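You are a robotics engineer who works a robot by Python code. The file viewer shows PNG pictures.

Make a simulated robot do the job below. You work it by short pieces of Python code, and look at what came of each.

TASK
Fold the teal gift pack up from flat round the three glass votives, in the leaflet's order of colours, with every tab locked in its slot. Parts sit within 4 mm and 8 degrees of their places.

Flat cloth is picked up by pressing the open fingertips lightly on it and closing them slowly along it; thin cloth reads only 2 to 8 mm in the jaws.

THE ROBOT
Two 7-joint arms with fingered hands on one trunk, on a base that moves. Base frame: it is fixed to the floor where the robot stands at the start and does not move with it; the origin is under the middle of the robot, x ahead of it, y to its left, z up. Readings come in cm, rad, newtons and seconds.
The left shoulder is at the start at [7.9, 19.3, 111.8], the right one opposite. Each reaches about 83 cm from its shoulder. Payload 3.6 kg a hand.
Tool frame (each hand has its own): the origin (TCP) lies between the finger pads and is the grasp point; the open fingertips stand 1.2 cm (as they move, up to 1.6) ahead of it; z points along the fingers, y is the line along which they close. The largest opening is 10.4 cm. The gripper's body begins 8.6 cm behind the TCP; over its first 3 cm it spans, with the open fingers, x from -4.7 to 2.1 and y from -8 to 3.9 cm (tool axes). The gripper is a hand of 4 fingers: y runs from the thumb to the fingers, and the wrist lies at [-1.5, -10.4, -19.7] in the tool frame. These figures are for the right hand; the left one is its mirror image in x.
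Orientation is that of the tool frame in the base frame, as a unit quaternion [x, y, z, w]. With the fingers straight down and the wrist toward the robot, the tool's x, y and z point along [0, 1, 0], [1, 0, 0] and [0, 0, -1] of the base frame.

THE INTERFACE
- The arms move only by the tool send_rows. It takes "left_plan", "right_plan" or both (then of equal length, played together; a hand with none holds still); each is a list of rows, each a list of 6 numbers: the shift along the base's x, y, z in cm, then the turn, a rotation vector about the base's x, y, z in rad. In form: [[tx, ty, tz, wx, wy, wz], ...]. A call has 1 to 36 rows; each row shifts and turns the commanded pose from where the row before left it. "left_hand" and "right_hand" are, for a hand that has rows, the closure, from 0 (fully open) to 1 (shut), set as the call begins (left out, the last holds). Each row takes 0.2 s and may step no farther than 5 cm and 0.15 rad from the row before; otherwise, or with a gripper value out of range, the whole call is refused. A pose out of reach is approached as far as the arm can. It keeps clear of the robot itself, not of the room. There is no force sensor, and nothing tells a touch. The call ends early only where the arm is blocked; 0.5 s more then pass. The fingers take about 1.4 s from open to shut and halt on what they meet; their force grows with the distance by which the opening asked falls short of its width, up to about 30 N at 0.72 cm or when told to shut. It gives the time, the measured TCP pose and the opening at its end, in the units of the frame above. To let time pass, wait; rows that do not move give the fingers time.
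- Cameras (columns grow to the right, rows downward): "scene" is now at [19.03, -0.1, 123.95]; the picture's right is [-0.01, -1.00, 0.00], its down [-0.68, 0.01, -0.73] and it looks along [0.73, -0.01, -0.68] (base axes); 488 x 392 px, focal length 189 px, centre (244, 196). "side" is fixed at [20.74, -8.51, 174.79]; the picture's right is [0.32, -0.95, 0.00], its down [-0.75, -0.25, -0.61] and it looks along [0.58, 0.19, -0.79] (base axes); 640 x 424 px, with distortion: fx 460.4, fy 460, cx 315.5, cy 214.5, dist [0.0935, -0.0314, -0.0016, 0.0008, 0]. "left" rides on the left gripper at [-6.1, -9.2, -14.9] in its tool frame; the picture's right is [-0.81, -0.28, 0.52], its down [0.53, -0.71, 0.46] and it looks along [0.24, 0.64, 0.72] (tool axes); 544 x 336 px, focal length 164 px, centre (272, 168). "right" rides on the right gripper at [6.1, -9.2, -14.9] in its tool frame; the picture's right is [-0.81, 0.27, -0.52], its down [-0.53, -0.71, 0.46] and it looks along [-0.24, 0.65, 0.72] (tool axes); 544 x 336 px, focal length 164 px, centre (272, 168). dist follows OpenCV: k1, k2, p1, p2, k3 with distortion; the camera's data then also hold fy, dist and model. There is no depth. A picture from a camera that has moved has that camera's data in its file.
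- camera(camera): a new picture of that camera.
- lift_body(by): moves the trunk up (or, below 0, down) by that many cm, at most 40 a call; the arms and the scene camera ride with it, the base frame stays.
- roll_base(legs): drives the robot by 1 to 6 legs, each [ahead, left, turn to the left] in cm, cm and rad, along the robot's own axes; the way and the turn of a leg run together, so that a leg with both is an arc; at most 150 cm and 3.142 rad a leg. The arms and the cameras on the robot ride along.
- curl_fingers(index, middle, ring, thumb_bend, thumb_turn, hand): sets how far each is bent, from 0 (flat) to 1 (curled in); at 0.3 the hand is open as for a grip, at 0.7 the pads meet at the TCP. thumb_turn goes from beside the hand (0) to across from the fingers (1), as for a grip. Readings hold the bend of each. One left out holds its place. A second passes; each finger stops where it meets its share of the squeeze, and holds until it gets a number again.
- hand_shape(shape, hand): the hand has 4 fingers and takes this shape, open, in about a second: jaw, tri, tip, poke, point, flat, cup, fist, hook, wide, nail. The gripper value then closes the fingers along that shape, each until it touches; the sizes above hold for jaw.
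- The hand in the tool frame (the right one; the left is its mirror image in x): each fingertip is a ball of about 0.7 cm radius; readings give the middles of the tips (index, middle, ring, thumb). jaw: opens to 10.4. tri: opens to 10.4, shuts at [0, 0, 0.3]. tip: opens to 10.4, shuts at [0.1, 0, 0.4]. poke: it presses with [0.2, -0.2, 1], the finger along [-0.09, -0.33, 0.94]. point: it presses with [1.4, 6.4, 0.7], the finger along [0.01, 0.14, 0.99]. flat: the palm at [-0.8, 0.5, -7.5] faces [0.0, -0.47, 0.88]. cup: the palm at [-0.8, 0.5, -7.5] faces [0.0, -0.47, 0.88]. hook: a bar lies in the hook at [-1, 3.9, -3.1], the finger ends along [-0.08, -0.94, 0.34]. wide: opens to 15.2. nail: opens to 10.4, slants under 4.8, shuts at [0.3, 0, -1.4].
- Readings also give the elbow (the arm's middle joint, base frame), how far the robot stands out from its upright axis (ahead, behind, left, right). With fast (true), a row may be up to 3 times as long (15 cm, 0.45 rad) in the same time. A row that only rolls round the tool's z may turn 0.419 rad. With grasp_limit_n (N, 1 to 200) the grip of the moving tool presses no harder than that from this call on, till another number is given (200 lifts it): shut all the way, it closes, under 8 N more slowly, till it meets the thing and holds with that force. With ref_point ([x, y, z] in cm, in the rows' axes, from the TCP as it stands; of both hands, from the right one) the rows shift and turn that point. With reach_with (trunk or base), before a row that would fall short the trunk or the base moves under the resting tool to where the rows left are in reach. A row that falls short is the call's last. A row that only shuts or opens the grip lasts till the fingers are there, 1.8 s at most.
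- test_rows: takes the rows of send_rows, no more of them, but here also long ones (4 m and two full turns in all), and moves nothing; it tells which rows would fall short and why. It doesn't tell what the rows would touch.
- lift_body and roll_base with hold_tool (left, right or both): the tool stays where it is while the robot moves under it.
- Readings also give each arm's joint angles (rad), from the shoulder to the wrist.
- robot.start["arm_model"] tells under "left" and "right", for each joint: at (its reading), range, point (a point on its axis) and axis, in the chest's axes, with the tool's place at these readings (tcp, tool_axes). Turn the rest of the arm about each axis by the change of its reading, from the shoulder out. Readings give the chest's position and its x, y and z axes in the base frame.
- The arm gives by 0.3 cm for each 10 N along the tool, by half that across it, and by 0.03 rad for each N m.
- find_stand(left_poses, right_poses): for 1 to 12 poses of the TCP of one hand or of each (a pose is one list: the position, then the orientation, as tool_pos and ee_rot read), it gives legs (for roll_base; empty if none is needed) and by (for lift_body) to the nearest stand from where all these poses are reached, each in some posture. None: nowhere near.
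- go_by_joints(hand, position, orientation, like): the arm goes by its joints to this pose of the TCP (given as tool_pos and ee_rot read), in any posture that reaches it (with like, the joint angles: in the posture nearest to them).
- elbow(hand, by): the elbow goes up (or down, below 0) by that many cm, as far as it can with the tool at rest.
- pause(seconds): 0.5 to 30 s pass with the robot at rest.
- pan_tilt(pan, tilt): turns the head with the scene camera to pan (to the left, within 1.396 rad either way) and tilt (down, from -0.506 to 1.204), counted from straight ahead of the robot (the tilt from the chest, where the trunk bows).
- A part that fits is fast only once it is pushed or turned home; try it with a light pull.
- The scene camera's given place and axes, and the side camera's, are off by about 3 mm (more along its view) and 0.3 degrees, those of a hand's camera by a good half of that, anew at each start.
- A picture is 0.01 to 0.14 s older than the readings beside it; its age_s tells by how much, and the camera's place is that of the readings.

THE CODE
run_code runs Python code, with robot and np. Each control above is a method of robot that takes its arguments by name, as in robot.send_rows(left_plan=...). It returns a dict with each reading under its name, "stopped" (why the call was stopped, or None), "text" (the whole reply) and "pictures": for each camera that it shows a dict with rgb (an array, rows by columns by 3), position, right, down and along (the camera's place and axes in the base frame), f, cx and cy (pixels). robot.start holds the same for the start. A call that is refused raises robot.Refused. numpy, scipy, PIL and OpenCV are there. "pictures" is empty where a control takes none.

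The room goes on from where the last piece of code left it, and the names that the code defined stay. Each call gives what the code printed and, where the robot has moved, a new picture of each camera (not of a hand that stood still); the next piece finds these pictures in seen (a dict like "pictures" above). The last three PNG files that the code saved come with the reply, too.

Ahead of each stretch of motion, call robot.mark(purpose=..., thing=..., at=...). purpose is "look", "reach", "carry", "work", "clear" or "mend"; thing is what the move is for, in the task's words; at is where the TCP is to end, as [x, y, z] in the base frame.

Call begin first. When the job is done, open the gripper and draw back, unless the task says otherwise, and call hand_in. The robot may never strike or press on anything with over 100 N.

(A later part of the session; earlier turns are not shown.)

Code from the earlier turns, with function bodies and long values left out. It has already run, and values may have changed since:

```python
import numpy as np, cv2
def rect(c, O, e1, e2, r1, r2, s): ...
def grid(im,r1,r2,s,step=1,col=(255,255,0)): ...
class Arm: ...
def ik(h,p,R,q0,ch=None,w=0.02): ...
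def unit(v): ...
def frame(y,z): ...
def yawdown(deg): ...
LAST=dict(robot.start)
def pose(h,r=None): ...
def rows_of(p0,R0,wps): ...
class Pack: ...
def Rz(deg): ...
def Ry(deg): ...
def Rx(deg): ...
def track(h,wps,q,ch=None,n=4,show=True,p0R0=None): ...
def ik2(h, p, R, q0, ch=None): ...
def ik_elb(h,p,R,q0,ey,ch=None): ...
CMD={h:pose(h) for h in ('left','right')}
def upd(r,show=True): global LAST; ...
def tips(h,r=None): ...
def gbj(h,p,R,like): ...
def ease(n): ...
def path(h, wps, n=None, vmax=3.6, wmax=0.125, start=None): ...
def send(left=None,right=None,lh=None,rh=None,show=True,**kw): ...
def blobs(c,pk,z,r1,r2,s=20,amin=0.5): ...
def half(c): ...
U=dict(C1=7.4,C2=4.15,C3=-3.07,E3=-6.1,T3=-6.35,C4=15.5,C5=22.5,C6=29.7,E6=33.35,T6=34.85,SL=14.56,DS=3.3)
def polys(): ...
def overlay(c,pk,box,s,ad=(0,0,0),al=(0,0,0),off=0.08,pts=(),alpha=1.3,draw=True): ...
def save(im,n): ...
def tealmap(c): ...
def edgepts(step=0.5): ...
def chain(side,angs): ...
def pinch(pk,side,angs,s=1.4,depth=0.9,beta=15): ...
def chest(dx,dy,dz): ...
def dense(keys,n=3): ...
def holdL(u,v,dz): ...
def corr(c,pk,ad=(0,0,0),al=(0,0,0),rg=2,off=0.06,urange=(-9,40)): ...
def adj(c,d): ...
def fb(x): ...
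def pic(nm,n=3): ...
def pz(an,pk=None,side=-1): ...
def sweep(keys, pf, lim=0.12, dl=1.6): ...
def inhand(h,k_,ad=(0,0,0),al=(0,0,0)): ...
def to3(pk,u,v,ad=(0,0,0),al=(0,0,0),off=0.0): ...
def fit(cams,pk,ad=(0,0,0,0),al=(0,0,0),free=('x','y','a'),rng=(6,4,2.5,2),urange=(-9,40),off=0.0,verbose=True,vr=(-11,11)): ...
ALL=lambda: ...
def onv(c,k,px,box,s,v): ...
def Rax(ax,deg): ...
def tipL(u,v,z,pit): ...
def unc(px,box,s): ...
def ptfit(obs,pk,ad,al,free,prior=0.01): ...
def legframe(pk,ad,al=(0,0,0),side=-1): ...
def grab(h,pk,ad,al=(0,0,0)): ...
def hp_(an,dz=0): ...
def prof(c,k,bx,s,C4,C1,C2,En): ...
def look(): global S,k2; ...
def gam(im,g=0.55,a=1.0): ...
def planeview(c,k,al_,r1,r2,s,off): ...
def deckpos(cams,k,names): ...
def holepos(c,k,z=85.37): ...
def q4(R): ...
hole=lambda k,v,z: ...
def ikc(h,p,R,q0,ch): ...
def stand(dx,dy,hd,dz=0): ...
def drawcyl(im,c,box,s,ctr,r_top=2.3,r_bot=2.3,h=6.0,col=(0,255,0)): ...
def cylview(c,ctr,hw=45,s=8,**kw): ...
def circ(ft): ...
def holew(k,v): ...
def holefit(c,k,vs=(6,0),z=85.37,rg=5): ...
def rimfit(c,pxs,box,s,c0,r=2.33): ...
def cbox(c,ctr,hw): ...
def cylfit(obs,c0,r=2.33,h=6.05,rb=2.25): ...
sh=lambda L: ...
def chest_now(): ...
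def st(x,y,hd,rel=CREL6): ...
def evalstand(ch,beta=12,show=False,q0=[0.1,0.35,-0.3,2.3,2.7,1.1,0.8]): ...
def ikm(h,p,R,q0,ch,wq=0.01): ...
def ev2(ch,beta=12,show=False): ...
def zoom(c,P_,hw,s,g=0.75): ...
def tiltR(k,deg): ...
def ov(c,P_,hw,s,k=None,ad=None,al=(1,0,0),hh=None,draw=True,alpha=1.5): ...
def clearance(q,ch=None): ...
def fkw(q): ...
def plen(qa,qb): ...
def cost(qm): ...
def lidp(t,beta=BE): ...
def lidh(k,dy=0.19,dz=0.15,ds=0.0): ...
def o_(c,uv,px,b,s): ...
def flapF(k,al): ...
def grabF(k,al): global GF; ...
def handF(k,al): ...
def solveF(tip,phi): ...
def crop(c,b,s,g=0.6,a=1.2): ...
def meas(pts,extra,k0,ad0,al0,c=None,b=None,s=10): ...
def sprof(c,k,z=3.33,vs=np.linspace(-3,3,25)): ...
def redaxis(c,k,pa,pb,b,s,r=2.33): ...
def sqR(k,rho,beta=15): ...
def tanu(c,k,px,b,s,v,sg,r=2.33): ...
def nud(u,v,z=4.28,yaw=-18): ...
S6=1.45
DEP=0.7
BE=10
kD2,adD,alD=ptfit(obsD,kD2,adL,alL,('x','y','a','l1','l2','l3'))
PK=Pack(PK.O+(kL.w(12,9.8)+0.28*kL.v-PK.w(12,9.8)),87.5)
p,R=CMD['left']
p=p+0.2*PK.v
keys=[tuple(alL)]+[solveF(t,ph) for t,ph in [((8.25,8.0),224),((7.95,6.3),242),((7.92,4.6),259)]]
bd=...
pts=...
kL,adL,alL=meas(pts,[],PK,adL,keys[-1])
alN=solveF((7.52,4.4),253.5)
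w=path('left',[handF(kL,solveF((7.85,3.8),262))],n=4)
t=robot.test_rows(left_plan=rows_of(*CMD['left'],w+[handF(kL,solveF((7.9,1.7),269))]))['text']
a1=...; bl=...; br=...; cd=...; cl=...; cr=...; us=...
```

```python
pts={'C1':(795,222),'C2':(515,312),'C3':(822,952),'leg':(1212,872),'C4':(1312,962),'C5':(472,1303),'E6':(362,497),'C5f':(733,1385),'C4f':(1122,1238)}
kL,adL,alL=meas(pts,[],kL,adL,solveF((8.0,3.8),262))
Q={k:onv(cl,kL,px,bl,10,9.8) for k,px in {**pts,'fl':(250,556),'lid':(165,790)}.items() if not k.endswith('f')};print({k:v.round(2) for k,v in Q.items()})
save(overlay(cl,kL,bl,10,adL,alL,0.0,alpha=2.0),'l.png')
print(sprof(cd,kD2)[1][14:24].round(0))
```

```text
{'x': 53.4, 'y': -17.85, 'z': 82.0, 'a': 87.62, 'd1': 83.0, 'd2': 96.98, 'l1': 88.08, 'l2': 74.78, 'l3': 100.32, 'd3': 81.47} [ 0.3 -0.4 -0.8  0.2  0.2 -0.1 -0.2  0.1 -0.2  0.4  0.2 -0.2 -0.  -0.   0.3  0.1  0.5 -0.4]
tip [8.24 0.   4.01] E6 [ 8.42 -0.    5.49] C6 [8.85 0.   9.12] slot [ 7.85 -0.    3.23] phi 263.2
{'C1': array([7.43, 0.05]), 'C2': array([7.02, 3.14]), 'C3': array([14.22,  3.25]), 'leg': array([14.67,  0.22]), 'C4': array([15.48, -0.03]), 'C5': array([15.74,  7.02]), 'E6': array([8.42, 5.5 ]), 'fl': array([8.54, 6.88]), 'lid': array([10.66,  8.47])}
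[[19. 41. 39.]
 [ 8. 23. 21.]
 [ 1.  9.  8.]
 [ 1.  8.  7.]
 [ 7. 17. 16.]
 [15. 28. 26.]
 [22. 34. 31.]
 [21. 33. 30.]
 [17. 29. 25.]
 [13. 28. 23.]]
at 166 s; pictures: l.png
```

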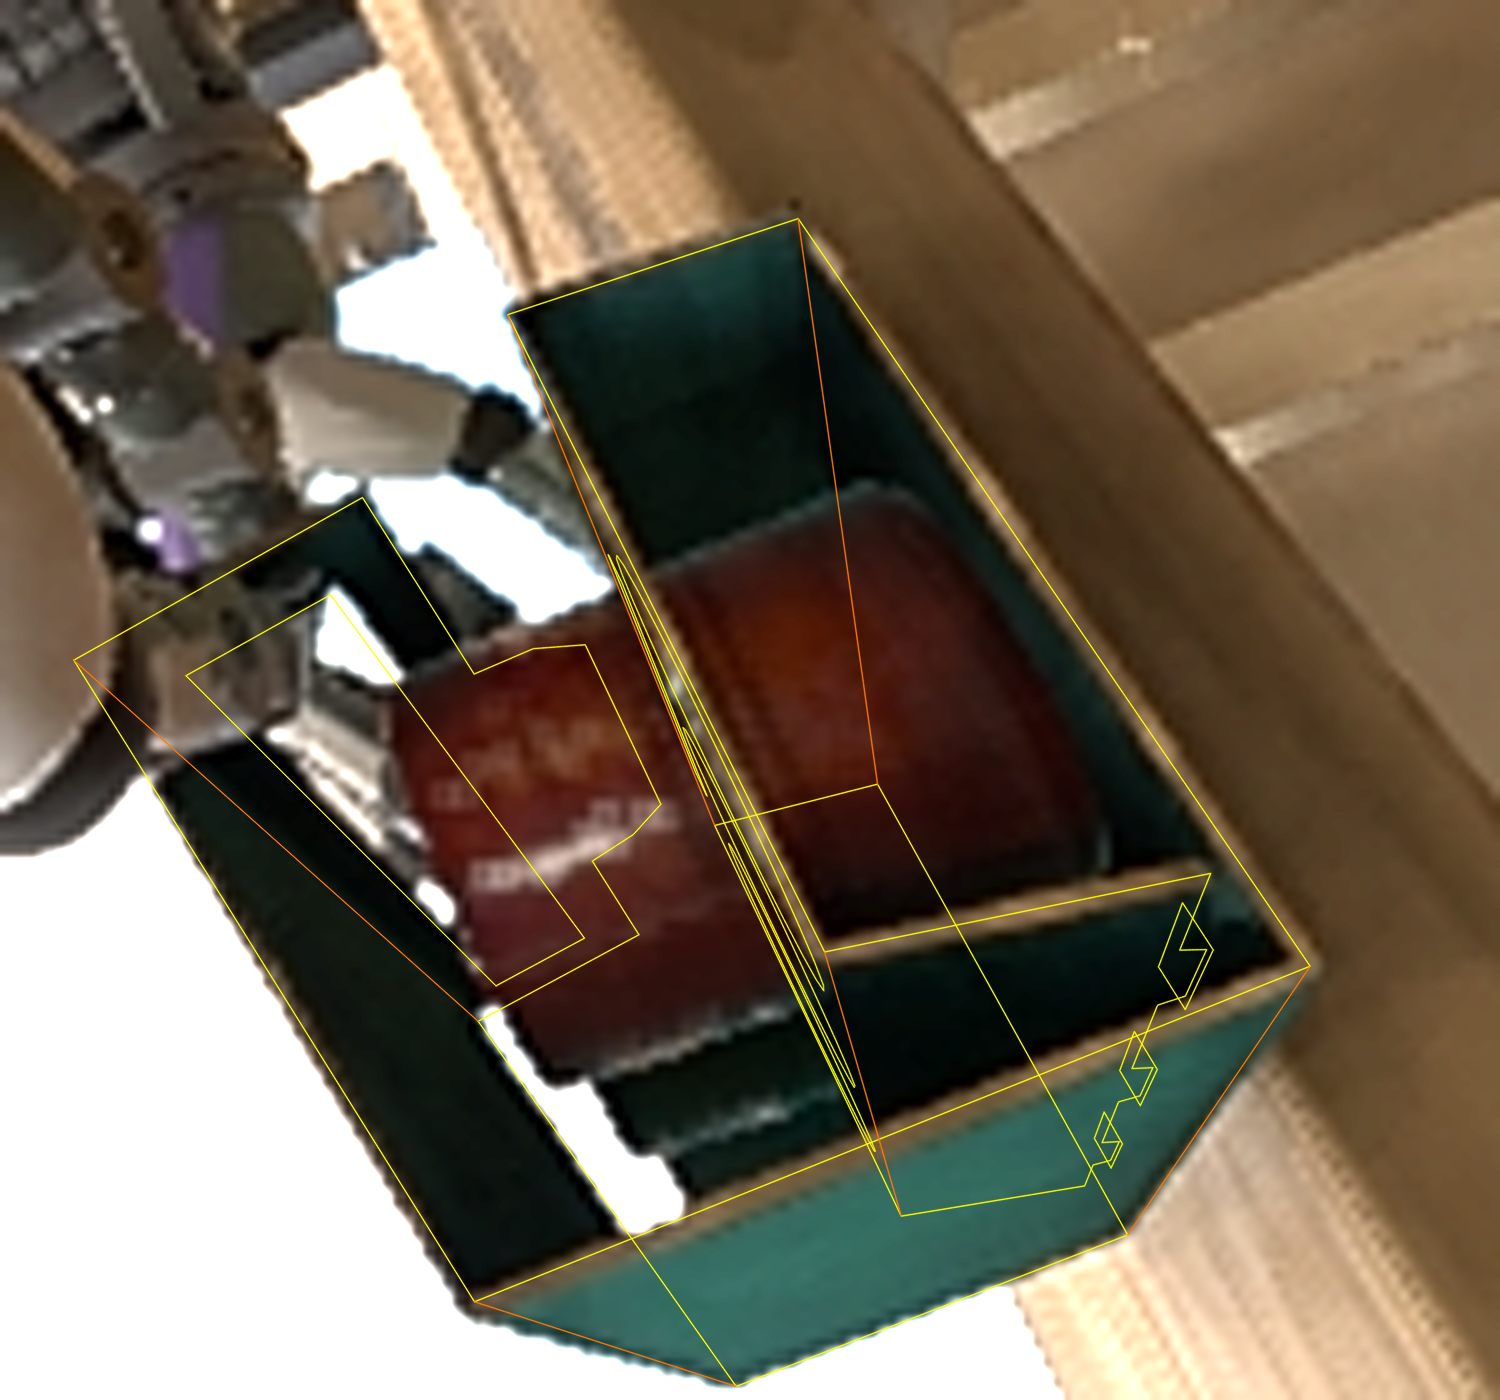

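```python
alN=solveF((8.13,4.0),263.2);grabF(kL,alN)
w=[handF(kL,solveF(t,ph)) for t,ph in [((7.95,3.92),263.2),((7.86,3.7),263.3),((7.85,3.35),263.5),((7.85,3.0),264),((7.85,2.7),264.8),((7.86,2.55),265.2)]]
t=robot.test_rows(left_plan=rows_of(*CMD['left'],w))['text'];print(t[:100])
if t.startswith('every'):
    send(left=w)
    print(LAST['left_fingertips'],LAST["left joints allow a turn about the tool's z of"])
    cr=pic('right',4);cl=pic('left',6);cd=pic('side',6)
    bl=(250,150,385,285)
    save(crop(cl,bl,10,0.55,1.25),'l.png')
    save(np.hstack([crop(cd,bd,8,0.6,1.1),cv2.resize(crop(cr,br,5),(1067,960))]),'s.png')
    us,a1=sprof(cd,kD2);print([(round(float(u),1),int(x[1])) for u,x in zip(us,a1)][6:28])
```

```text
every row is in reach
left fingertips at the last pose, as now bent (base frame): [[44.4, -9.8, 87.4
left [44.48 -9.53 88.35] err [ 0.29 -0.01  0.05] [-0.002 -0.006  0.001] w 0.0 q [1.422, 0.482, -1.92, 2.138, 2.391, 1.215, -2.896]
right [ 59.83 -12.59  85.17] err [0.02 0.1  0.26] [ 0.003  0.001 -0.004] w 2.08 q [1.138, 0.272, -0.204, 0.876, 1.799, -1.351, -1.6]
[[-0.88, 0.26, 0.27], [0.84, 0.22, 0.37], [2.62, -0.41, -6.44], [-0.01, -0.82, 0.17]] [0.349, -4.189]
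[(6.8, 36), (6.9, 40), (7.0, 44), (7.1, 46), (7.2, 45), (7.3, 42), (7.4, 39), (7.5, 34), (7.6, 25), (7.7, 17), (7.8, 18), (7.9, 26), (8.0, 33), (8.1, 41), (8.2, 56), (8.3, 72), (8.4, 81), (8.5, 85), (8.6, 89), (8.7, 91), (8.8, 92), (8.9, 92)]
at 167 s; pictures: scene, left, side, l.png, s.png
```

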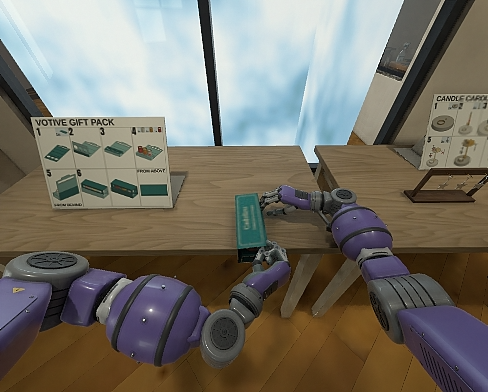

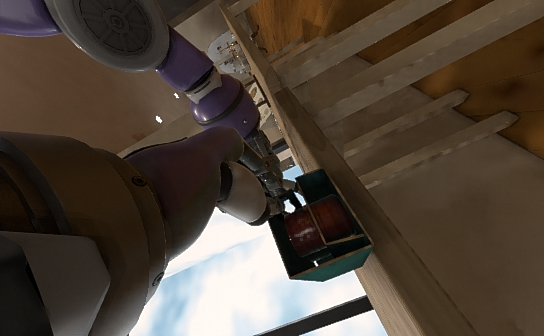

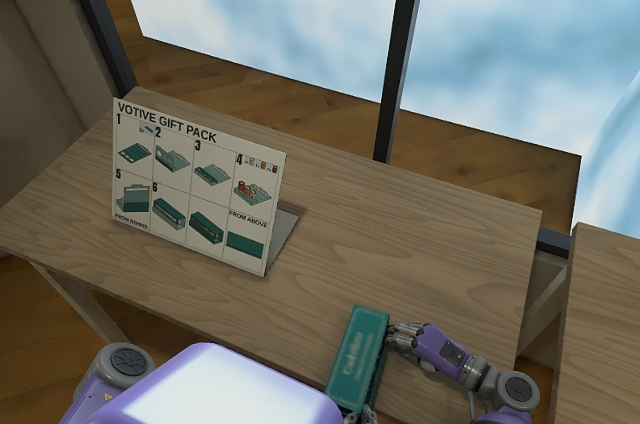

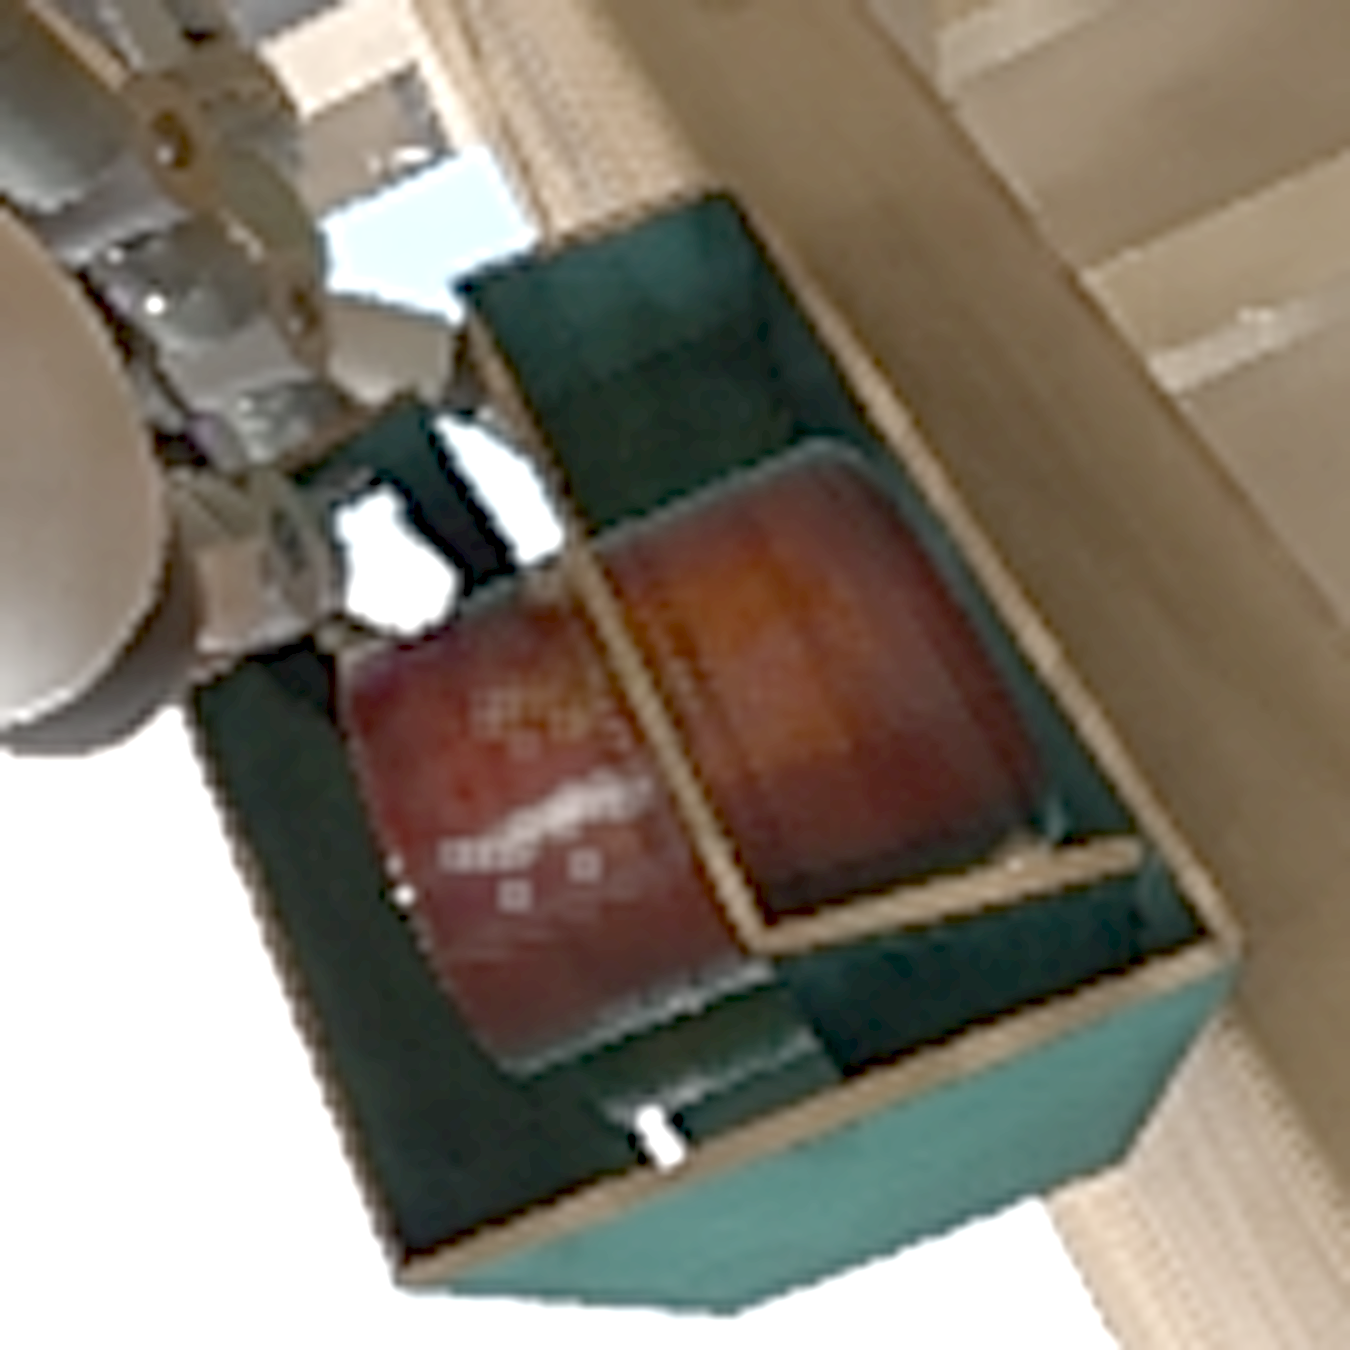

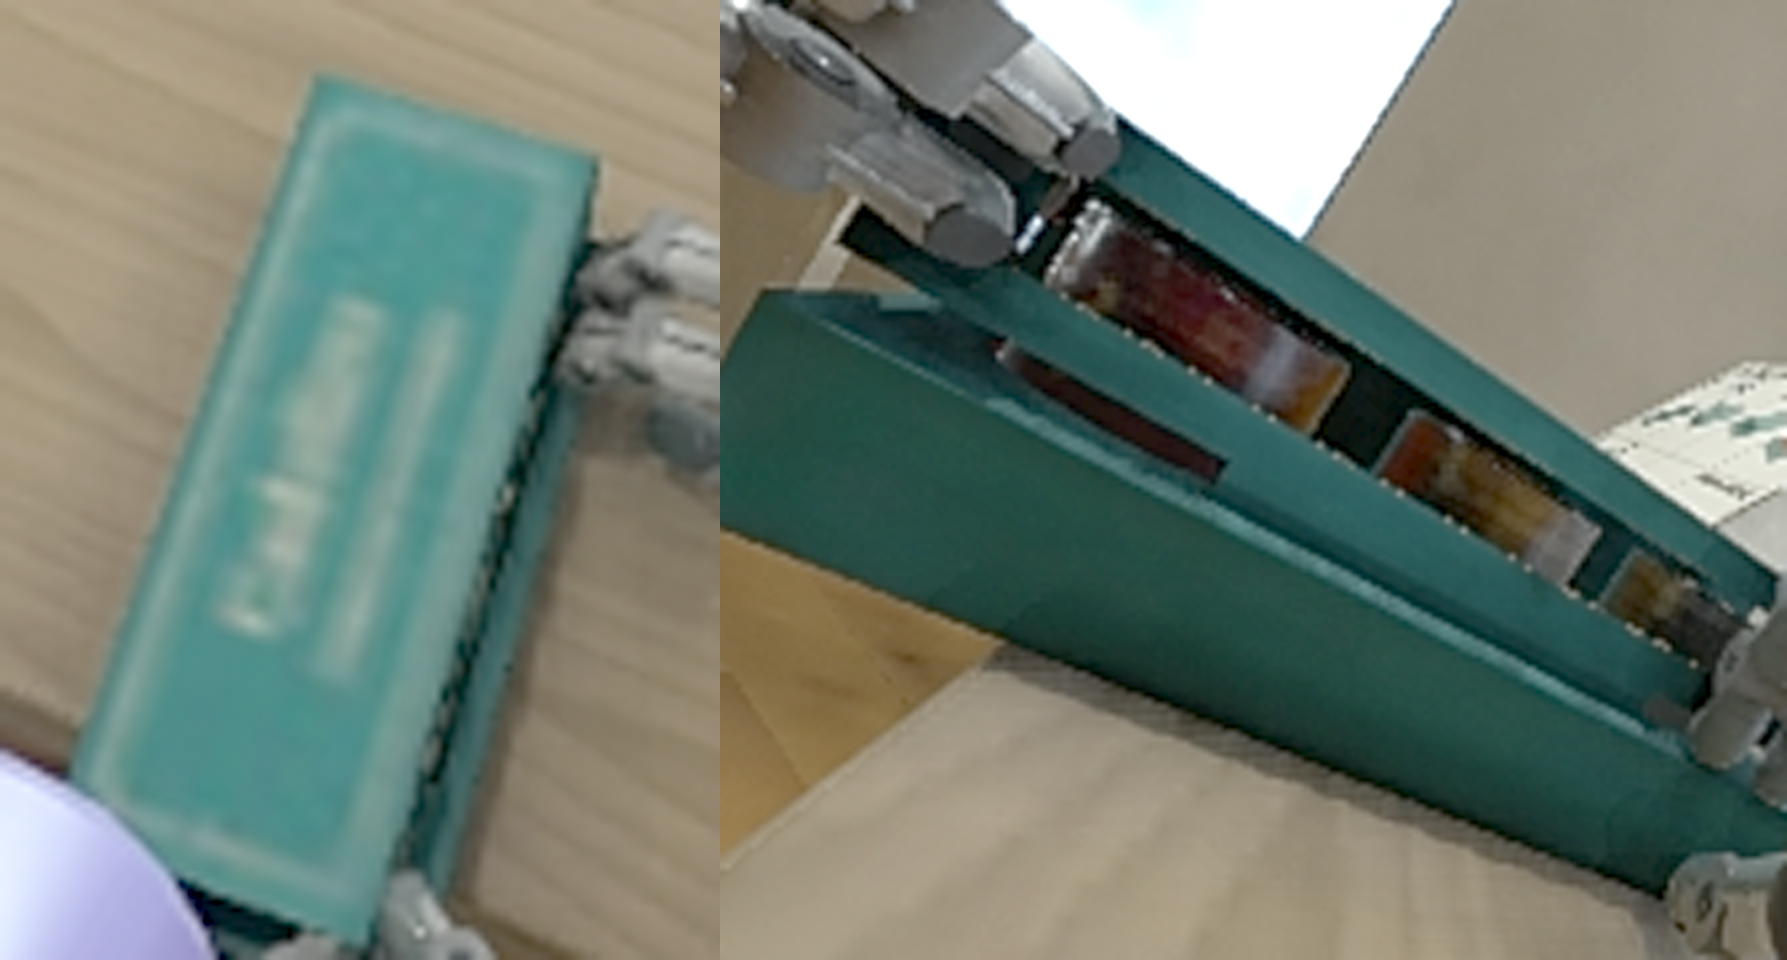

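```python
pts={'C1':(725,197),'C2':(460,288),'C3':(762,940),'leg':(1140,853),'C4':(1233,945),'C5':(405,1275),'E6':(420,400),'C5f':(725,1312),'C4f':(1125,1160)}
kL,adL,alL=meas(pts,[],kL,adL,solveF((7.86,2.55),265))
Q={k:onv(cl,kL,px,bl,10,9.8) for k,px in {**pts,'fl':(295,478),'lid':(192,700),'lid2':(300,1000)}.items() if not k.endswith('f')};print({k:v.round(2) for k,v in Q.items()})
save(overlay(cl,kL,bl,10,adL,alL,0.0,alpha=2.0),'l.png')
print([kL.loc(t).round(2) for t in tips('left')],LAST['left_elbow'])
obsD=[o_(cd,uv,px,bd,8) for uv,px in [((22.5,-9.8),(317,73)),((29.7,-9.8),(600,158)),((29.7,9.8),(362,945))]]
k_,a_,al_=ptfit(obsD,kD2,adL,alL,('l1','l2'));print(kD2.loc(to3(kD2,29.7,0,adL,al_)))
```

```text
{'x': 53.51, 'y': -17.79, 'z': 82.18, 'a': 87.55, 'd1': 83.09, 'd2': 97.25, 'l1': 90.01, 'l2': 84.34, 'l3': 92.17, 'd3': 81.11} [ 1.1 -0.8 -0.6  0.2  0.2 -0.1 -0.2  0.1 -0.5  0.4  0.2 -0.1 -0.  -0.   0.6 -0.  -0.6  0.4]
tip [8.02 0.   2.57] E6 [ 8.11 -0.    4.07] C6 [ 8.33 -0.    7.71] slot [7.86 0.   3.22] phi 266.5
{'C1': array([7.44, 0.14]), 'C2': array([7.03, 3.16]), 'C3': array([14.23,  3.2 ]), 'leg': array([14.68,  0.17]), 'C4': array([15.49, -0.05]), 'C5': array([15.5 ,  7.02]), 'E6': array([8.11, 4.07]), 'fl': array([8.33, 5.66]), 'lid': array([10.18,  7.46]), 'lid2': array([13.25,  7.23])}
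[array([7.6 , 9.25, 5.26]), array([7.66, 8.87, 6.94]), array([ 8.32, 15.28,  9.83]), array([8.69, 9.21, 6.13])] [33.58, 28.77, 100.04]
{'l1': 90.94, 'l2': 83.21} [ 0.   0.2 -0.6 -0.3  0.4  0.4]
[8.222 0.    7.733]
at 167 s; pictures: l.png
```

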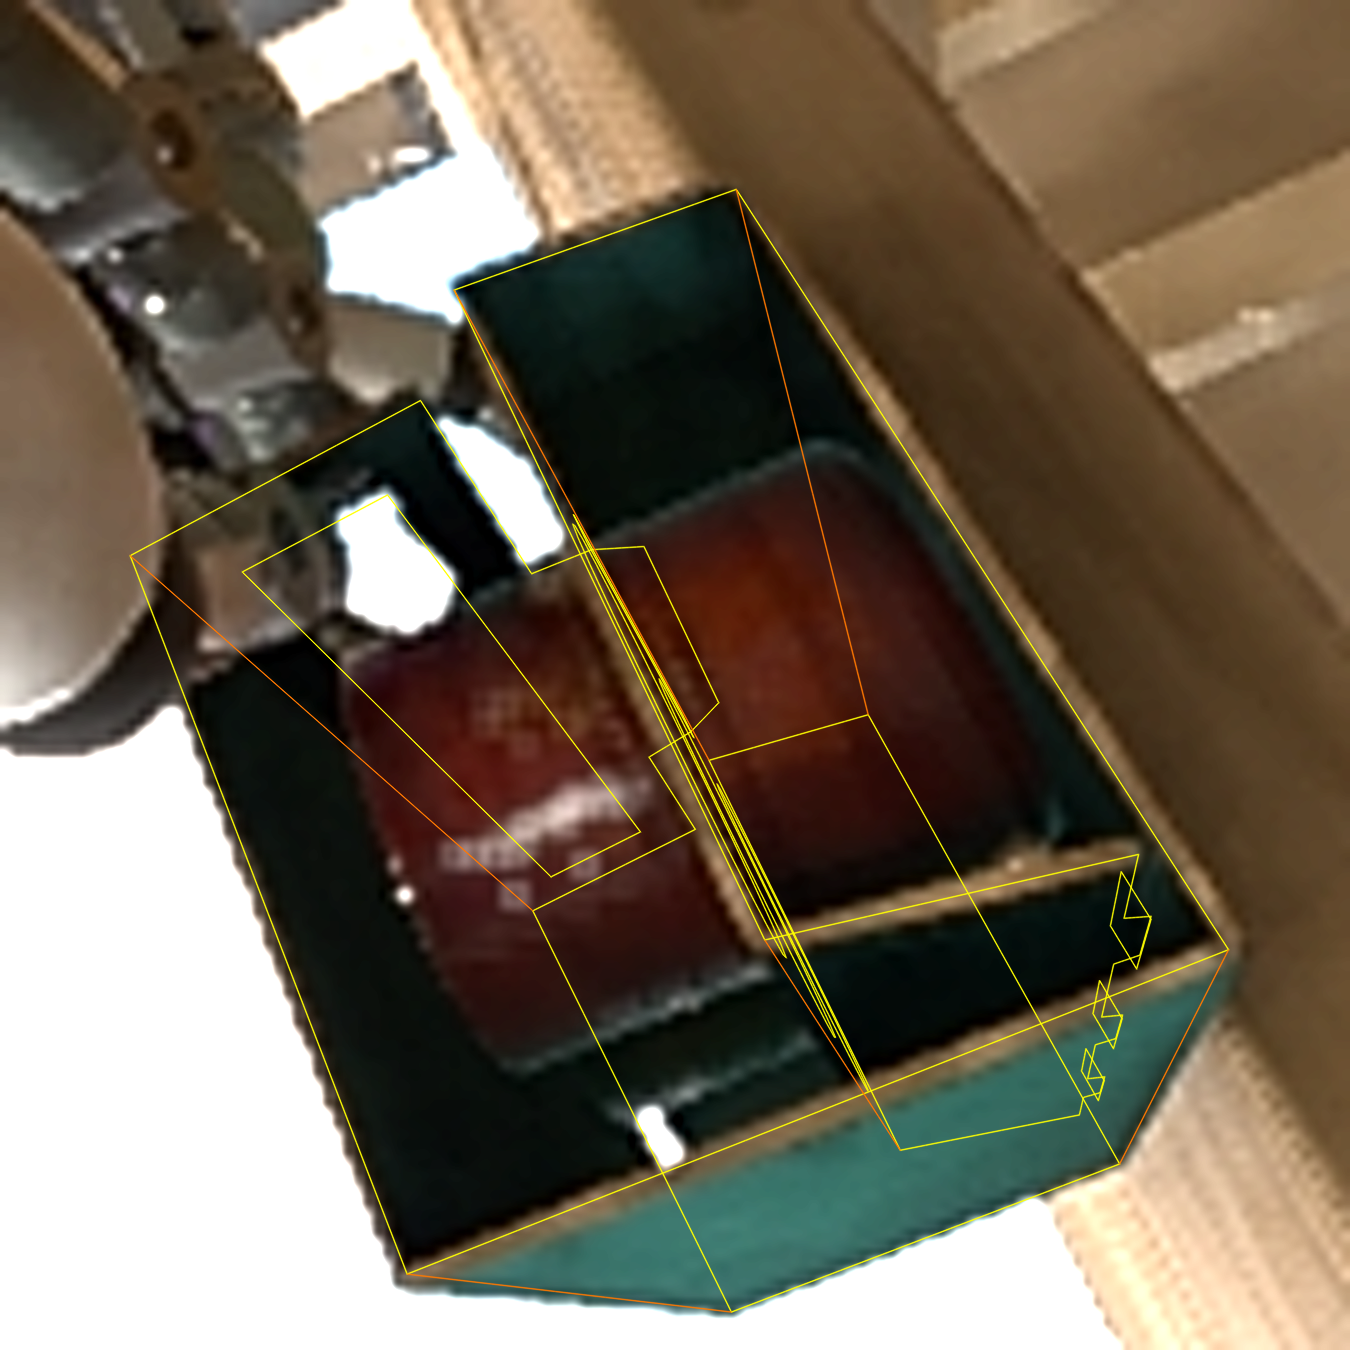

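```python
alN=solveF((7.92,2.57),266.3);grabF(kL,alN)
w=[handF(kL,solveF(t,ph)) for t,ph in [((7.9,2.3),266.8),((7.87,2.0),267.3),((7.85,1.75),267.7),((7.84,1.55),267.8),((7.84,1.4),267.8),((7.84,1.38),267.8)]]
t=robot.test_rows(left_plan=rows_of(*CMD['left'],w))['text'];print(t[:100])
if t.startswith('every'):
    cr0=cr
    send(left=w)
    print(LAST['left_fingertips'],[kL.loc(t).round(2) for t in tips('left')])
    cr=pic('right',5);cl=pic('left',6);cd=pic('side',6)
    bl=(250,155,380,285)
    save(crop(cl,bl,10,0.55,1.25),'l.png')
    save(crop(cr,(80,70,200,170),14,0.5,1.3),'s.png')
```

```text
every row is in reach
left fingertips at the last pose, as now bent (base frame): [[44.4, -9.9, 86.2
left [44.19 -9.74 87.52] err [ 0.01 -0.05  0.41] [-0.003 -0.004 -0.002] w 0.0 q [1.415, 0.468, -1.925, 2.112, 2.398, 1.208, -2.906]
right [ 59.78 -12.65  85.16] err [-0.03  0.04  0.25] [ 0.003  0.001 -0.004] w 1.85 q [1.138, 0.272, -0.204, 0.874, 1.799, -1.351, -1.602]
[[-0.88, 0.26, 0.27], [0.85, 0.29, 0.43], [2.62, -0.41, -6.44], [0.15, -0.78, 0.15]] [array([7.4 , 9.54, 4.43]), array([7.35, 9.09, 6.11]), array([ 8.02, 15.55,  9.02]), array([8.43, 9.48, 5.48])]
at 169 s; pictures: scene, left, side, l.png, s.png
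```

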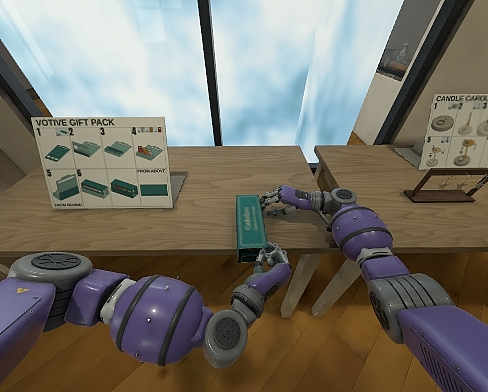

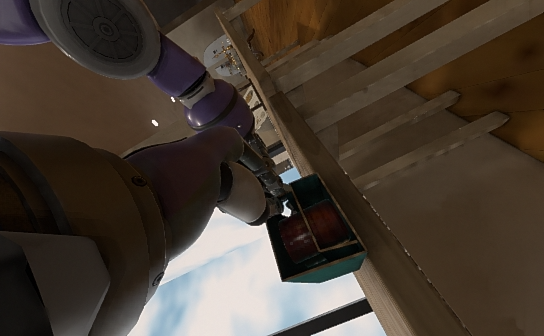

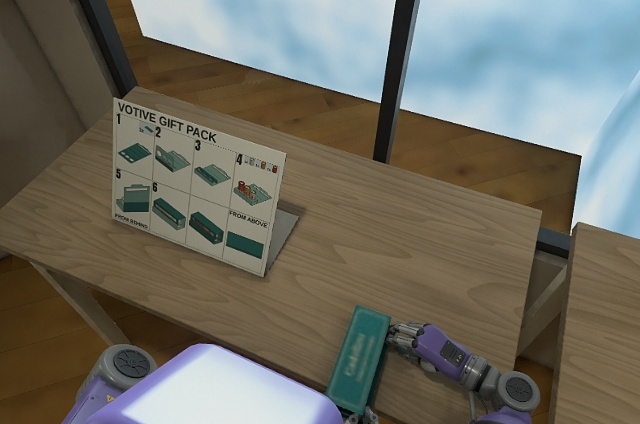

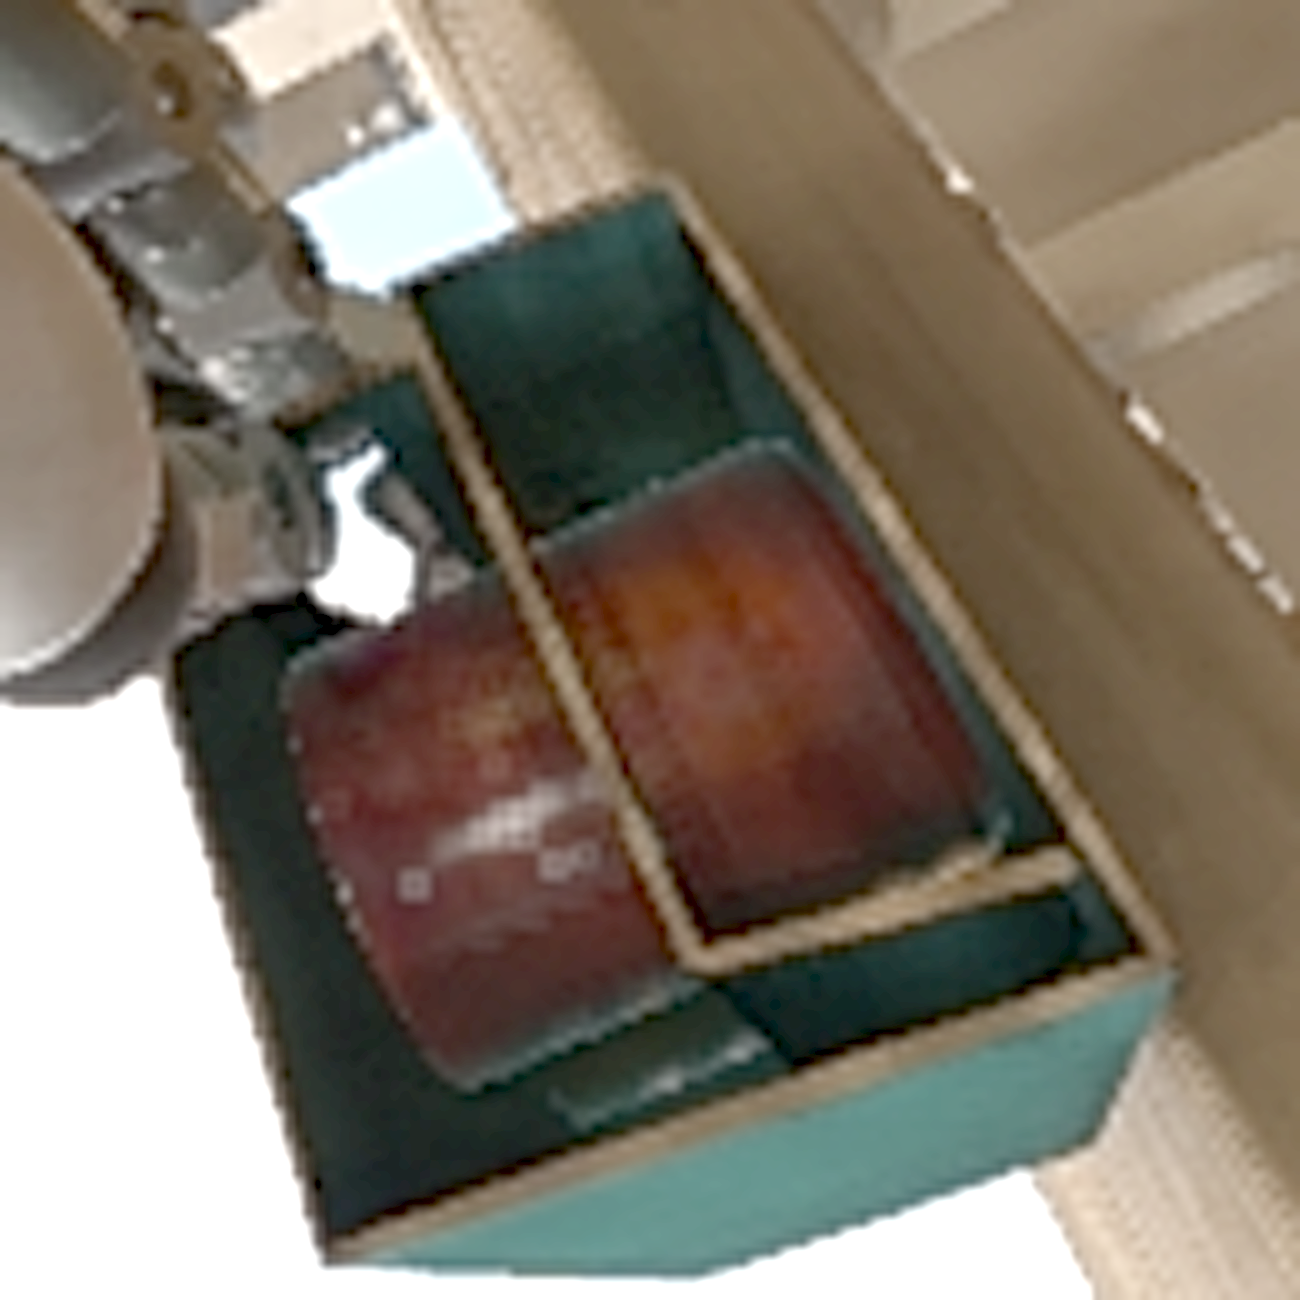

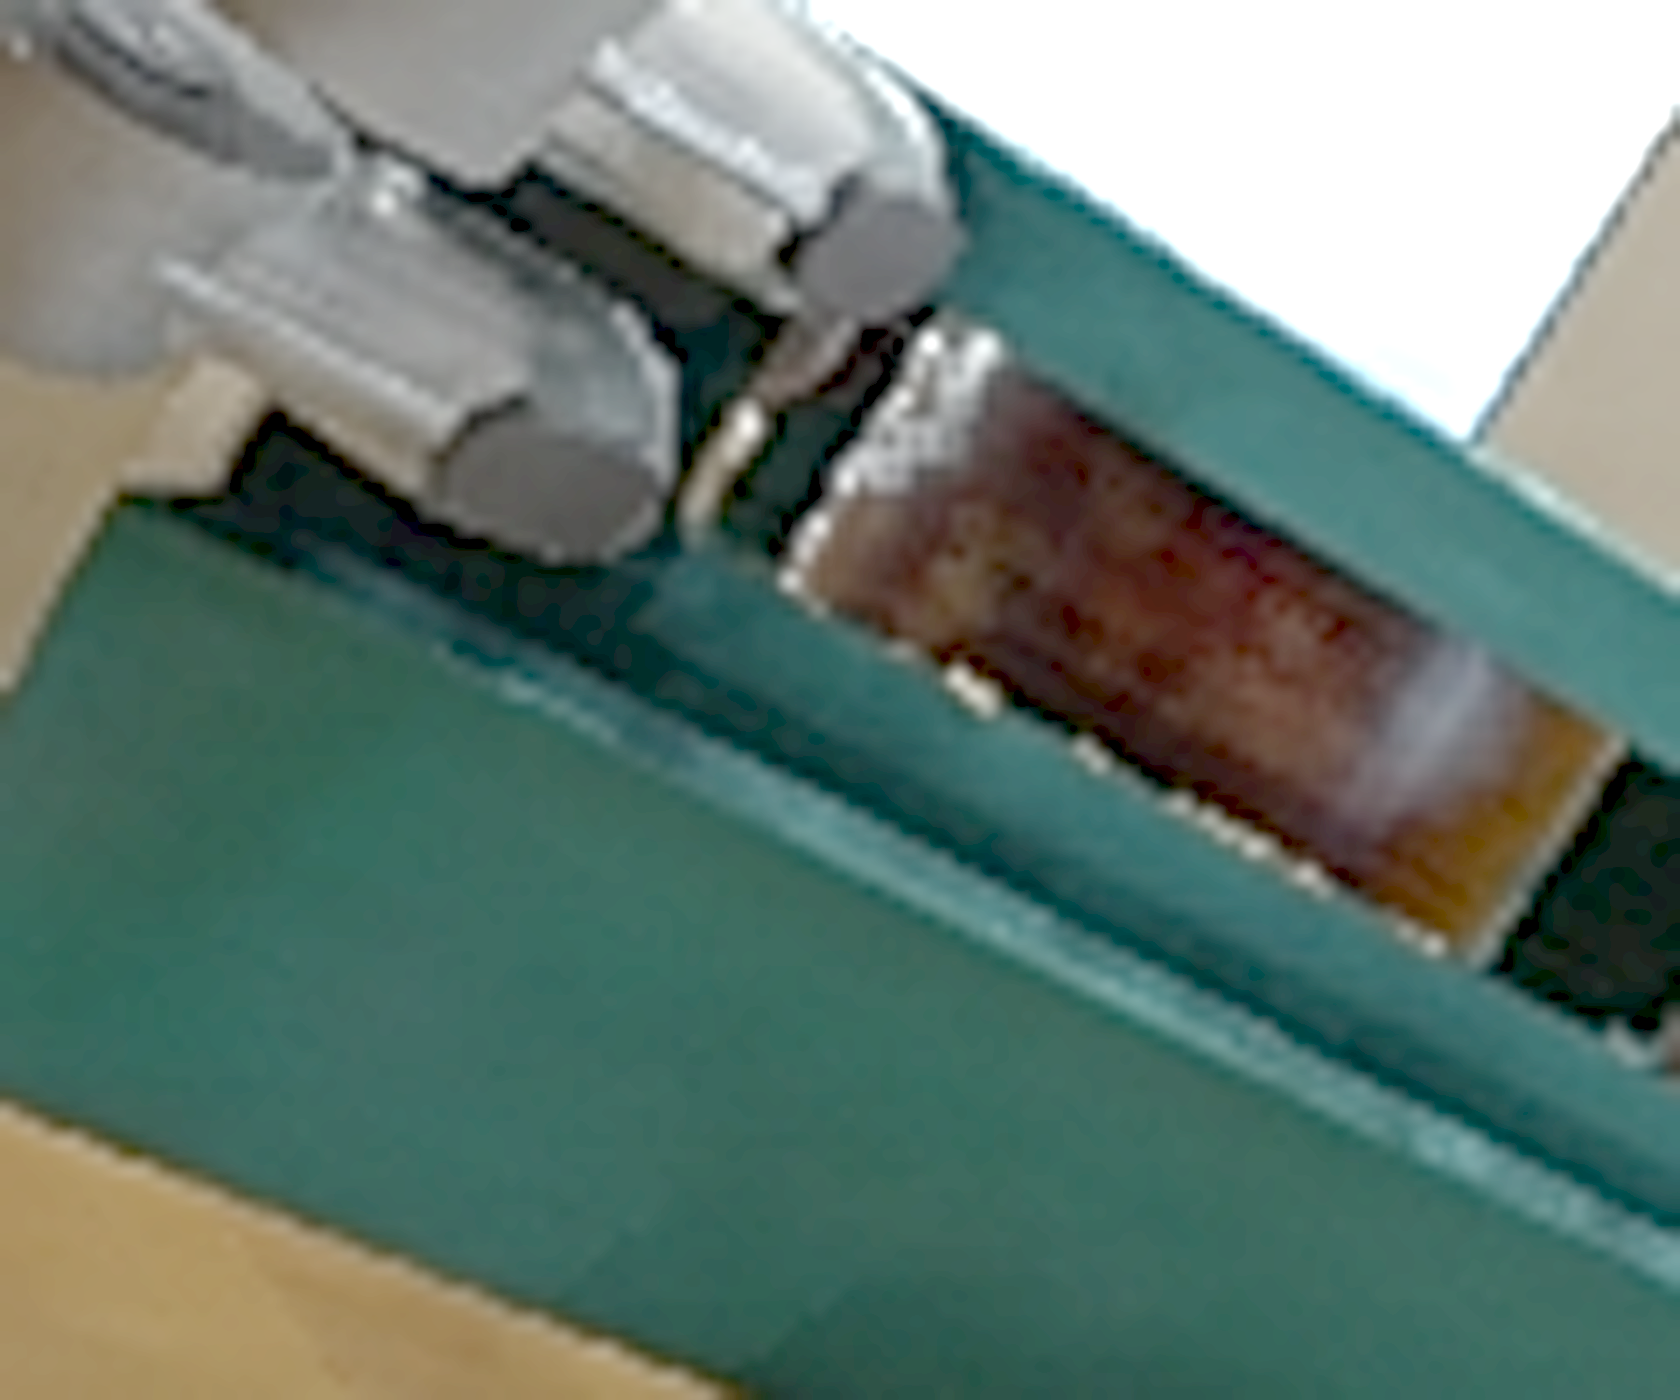

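```python
pHome,RHome=CMD['left'];cl0=cl;cr0=cr
send(left=[(pHome+[0,0,0.35],RHome),(pHome+[0,0,0.65],RHome),(pHome+[0,0,0.8],RHome)])
print(LAST['left_fingertips'])
cr=pic('right',5);cl=pic('left',6)
save(np.hstack([crop(cl0,bl,7,0.55,1.25),crop(cl,bl,7,0.55,1.25)]),'l.png')
b6=(60,70,200,180)
save(np.hstack([crop(cr0,b6,7,0.5,1.3),crop(cr,b6,7,0.5,1.3)]),'s.png')
```

```text
left [44.27 -9.59 87.91] err [0.09 0.1  0.  ] [-0.001  0.002 -0.   ] w 0.0 q [1.422, 0.475, -1.922, 2.131, 2.416, 1.215, -2.916]
right [ 59.82 -12.62  85.13] err [0.01 0.07 0.22] [-0.     0.003 -0.003] w 1.93 q [1.138, 0.272, -0.204, 0.876, 1.798, -1.351, -1.6]
[[-0.88, 0.26, 0.27], [0.95, 0.22, 0.39], [2.62, -0.41, -6.44], [-0.01, -0.79, 0.15]]
at 170 s; pictures: scene, left, side, l.png, s.png
```

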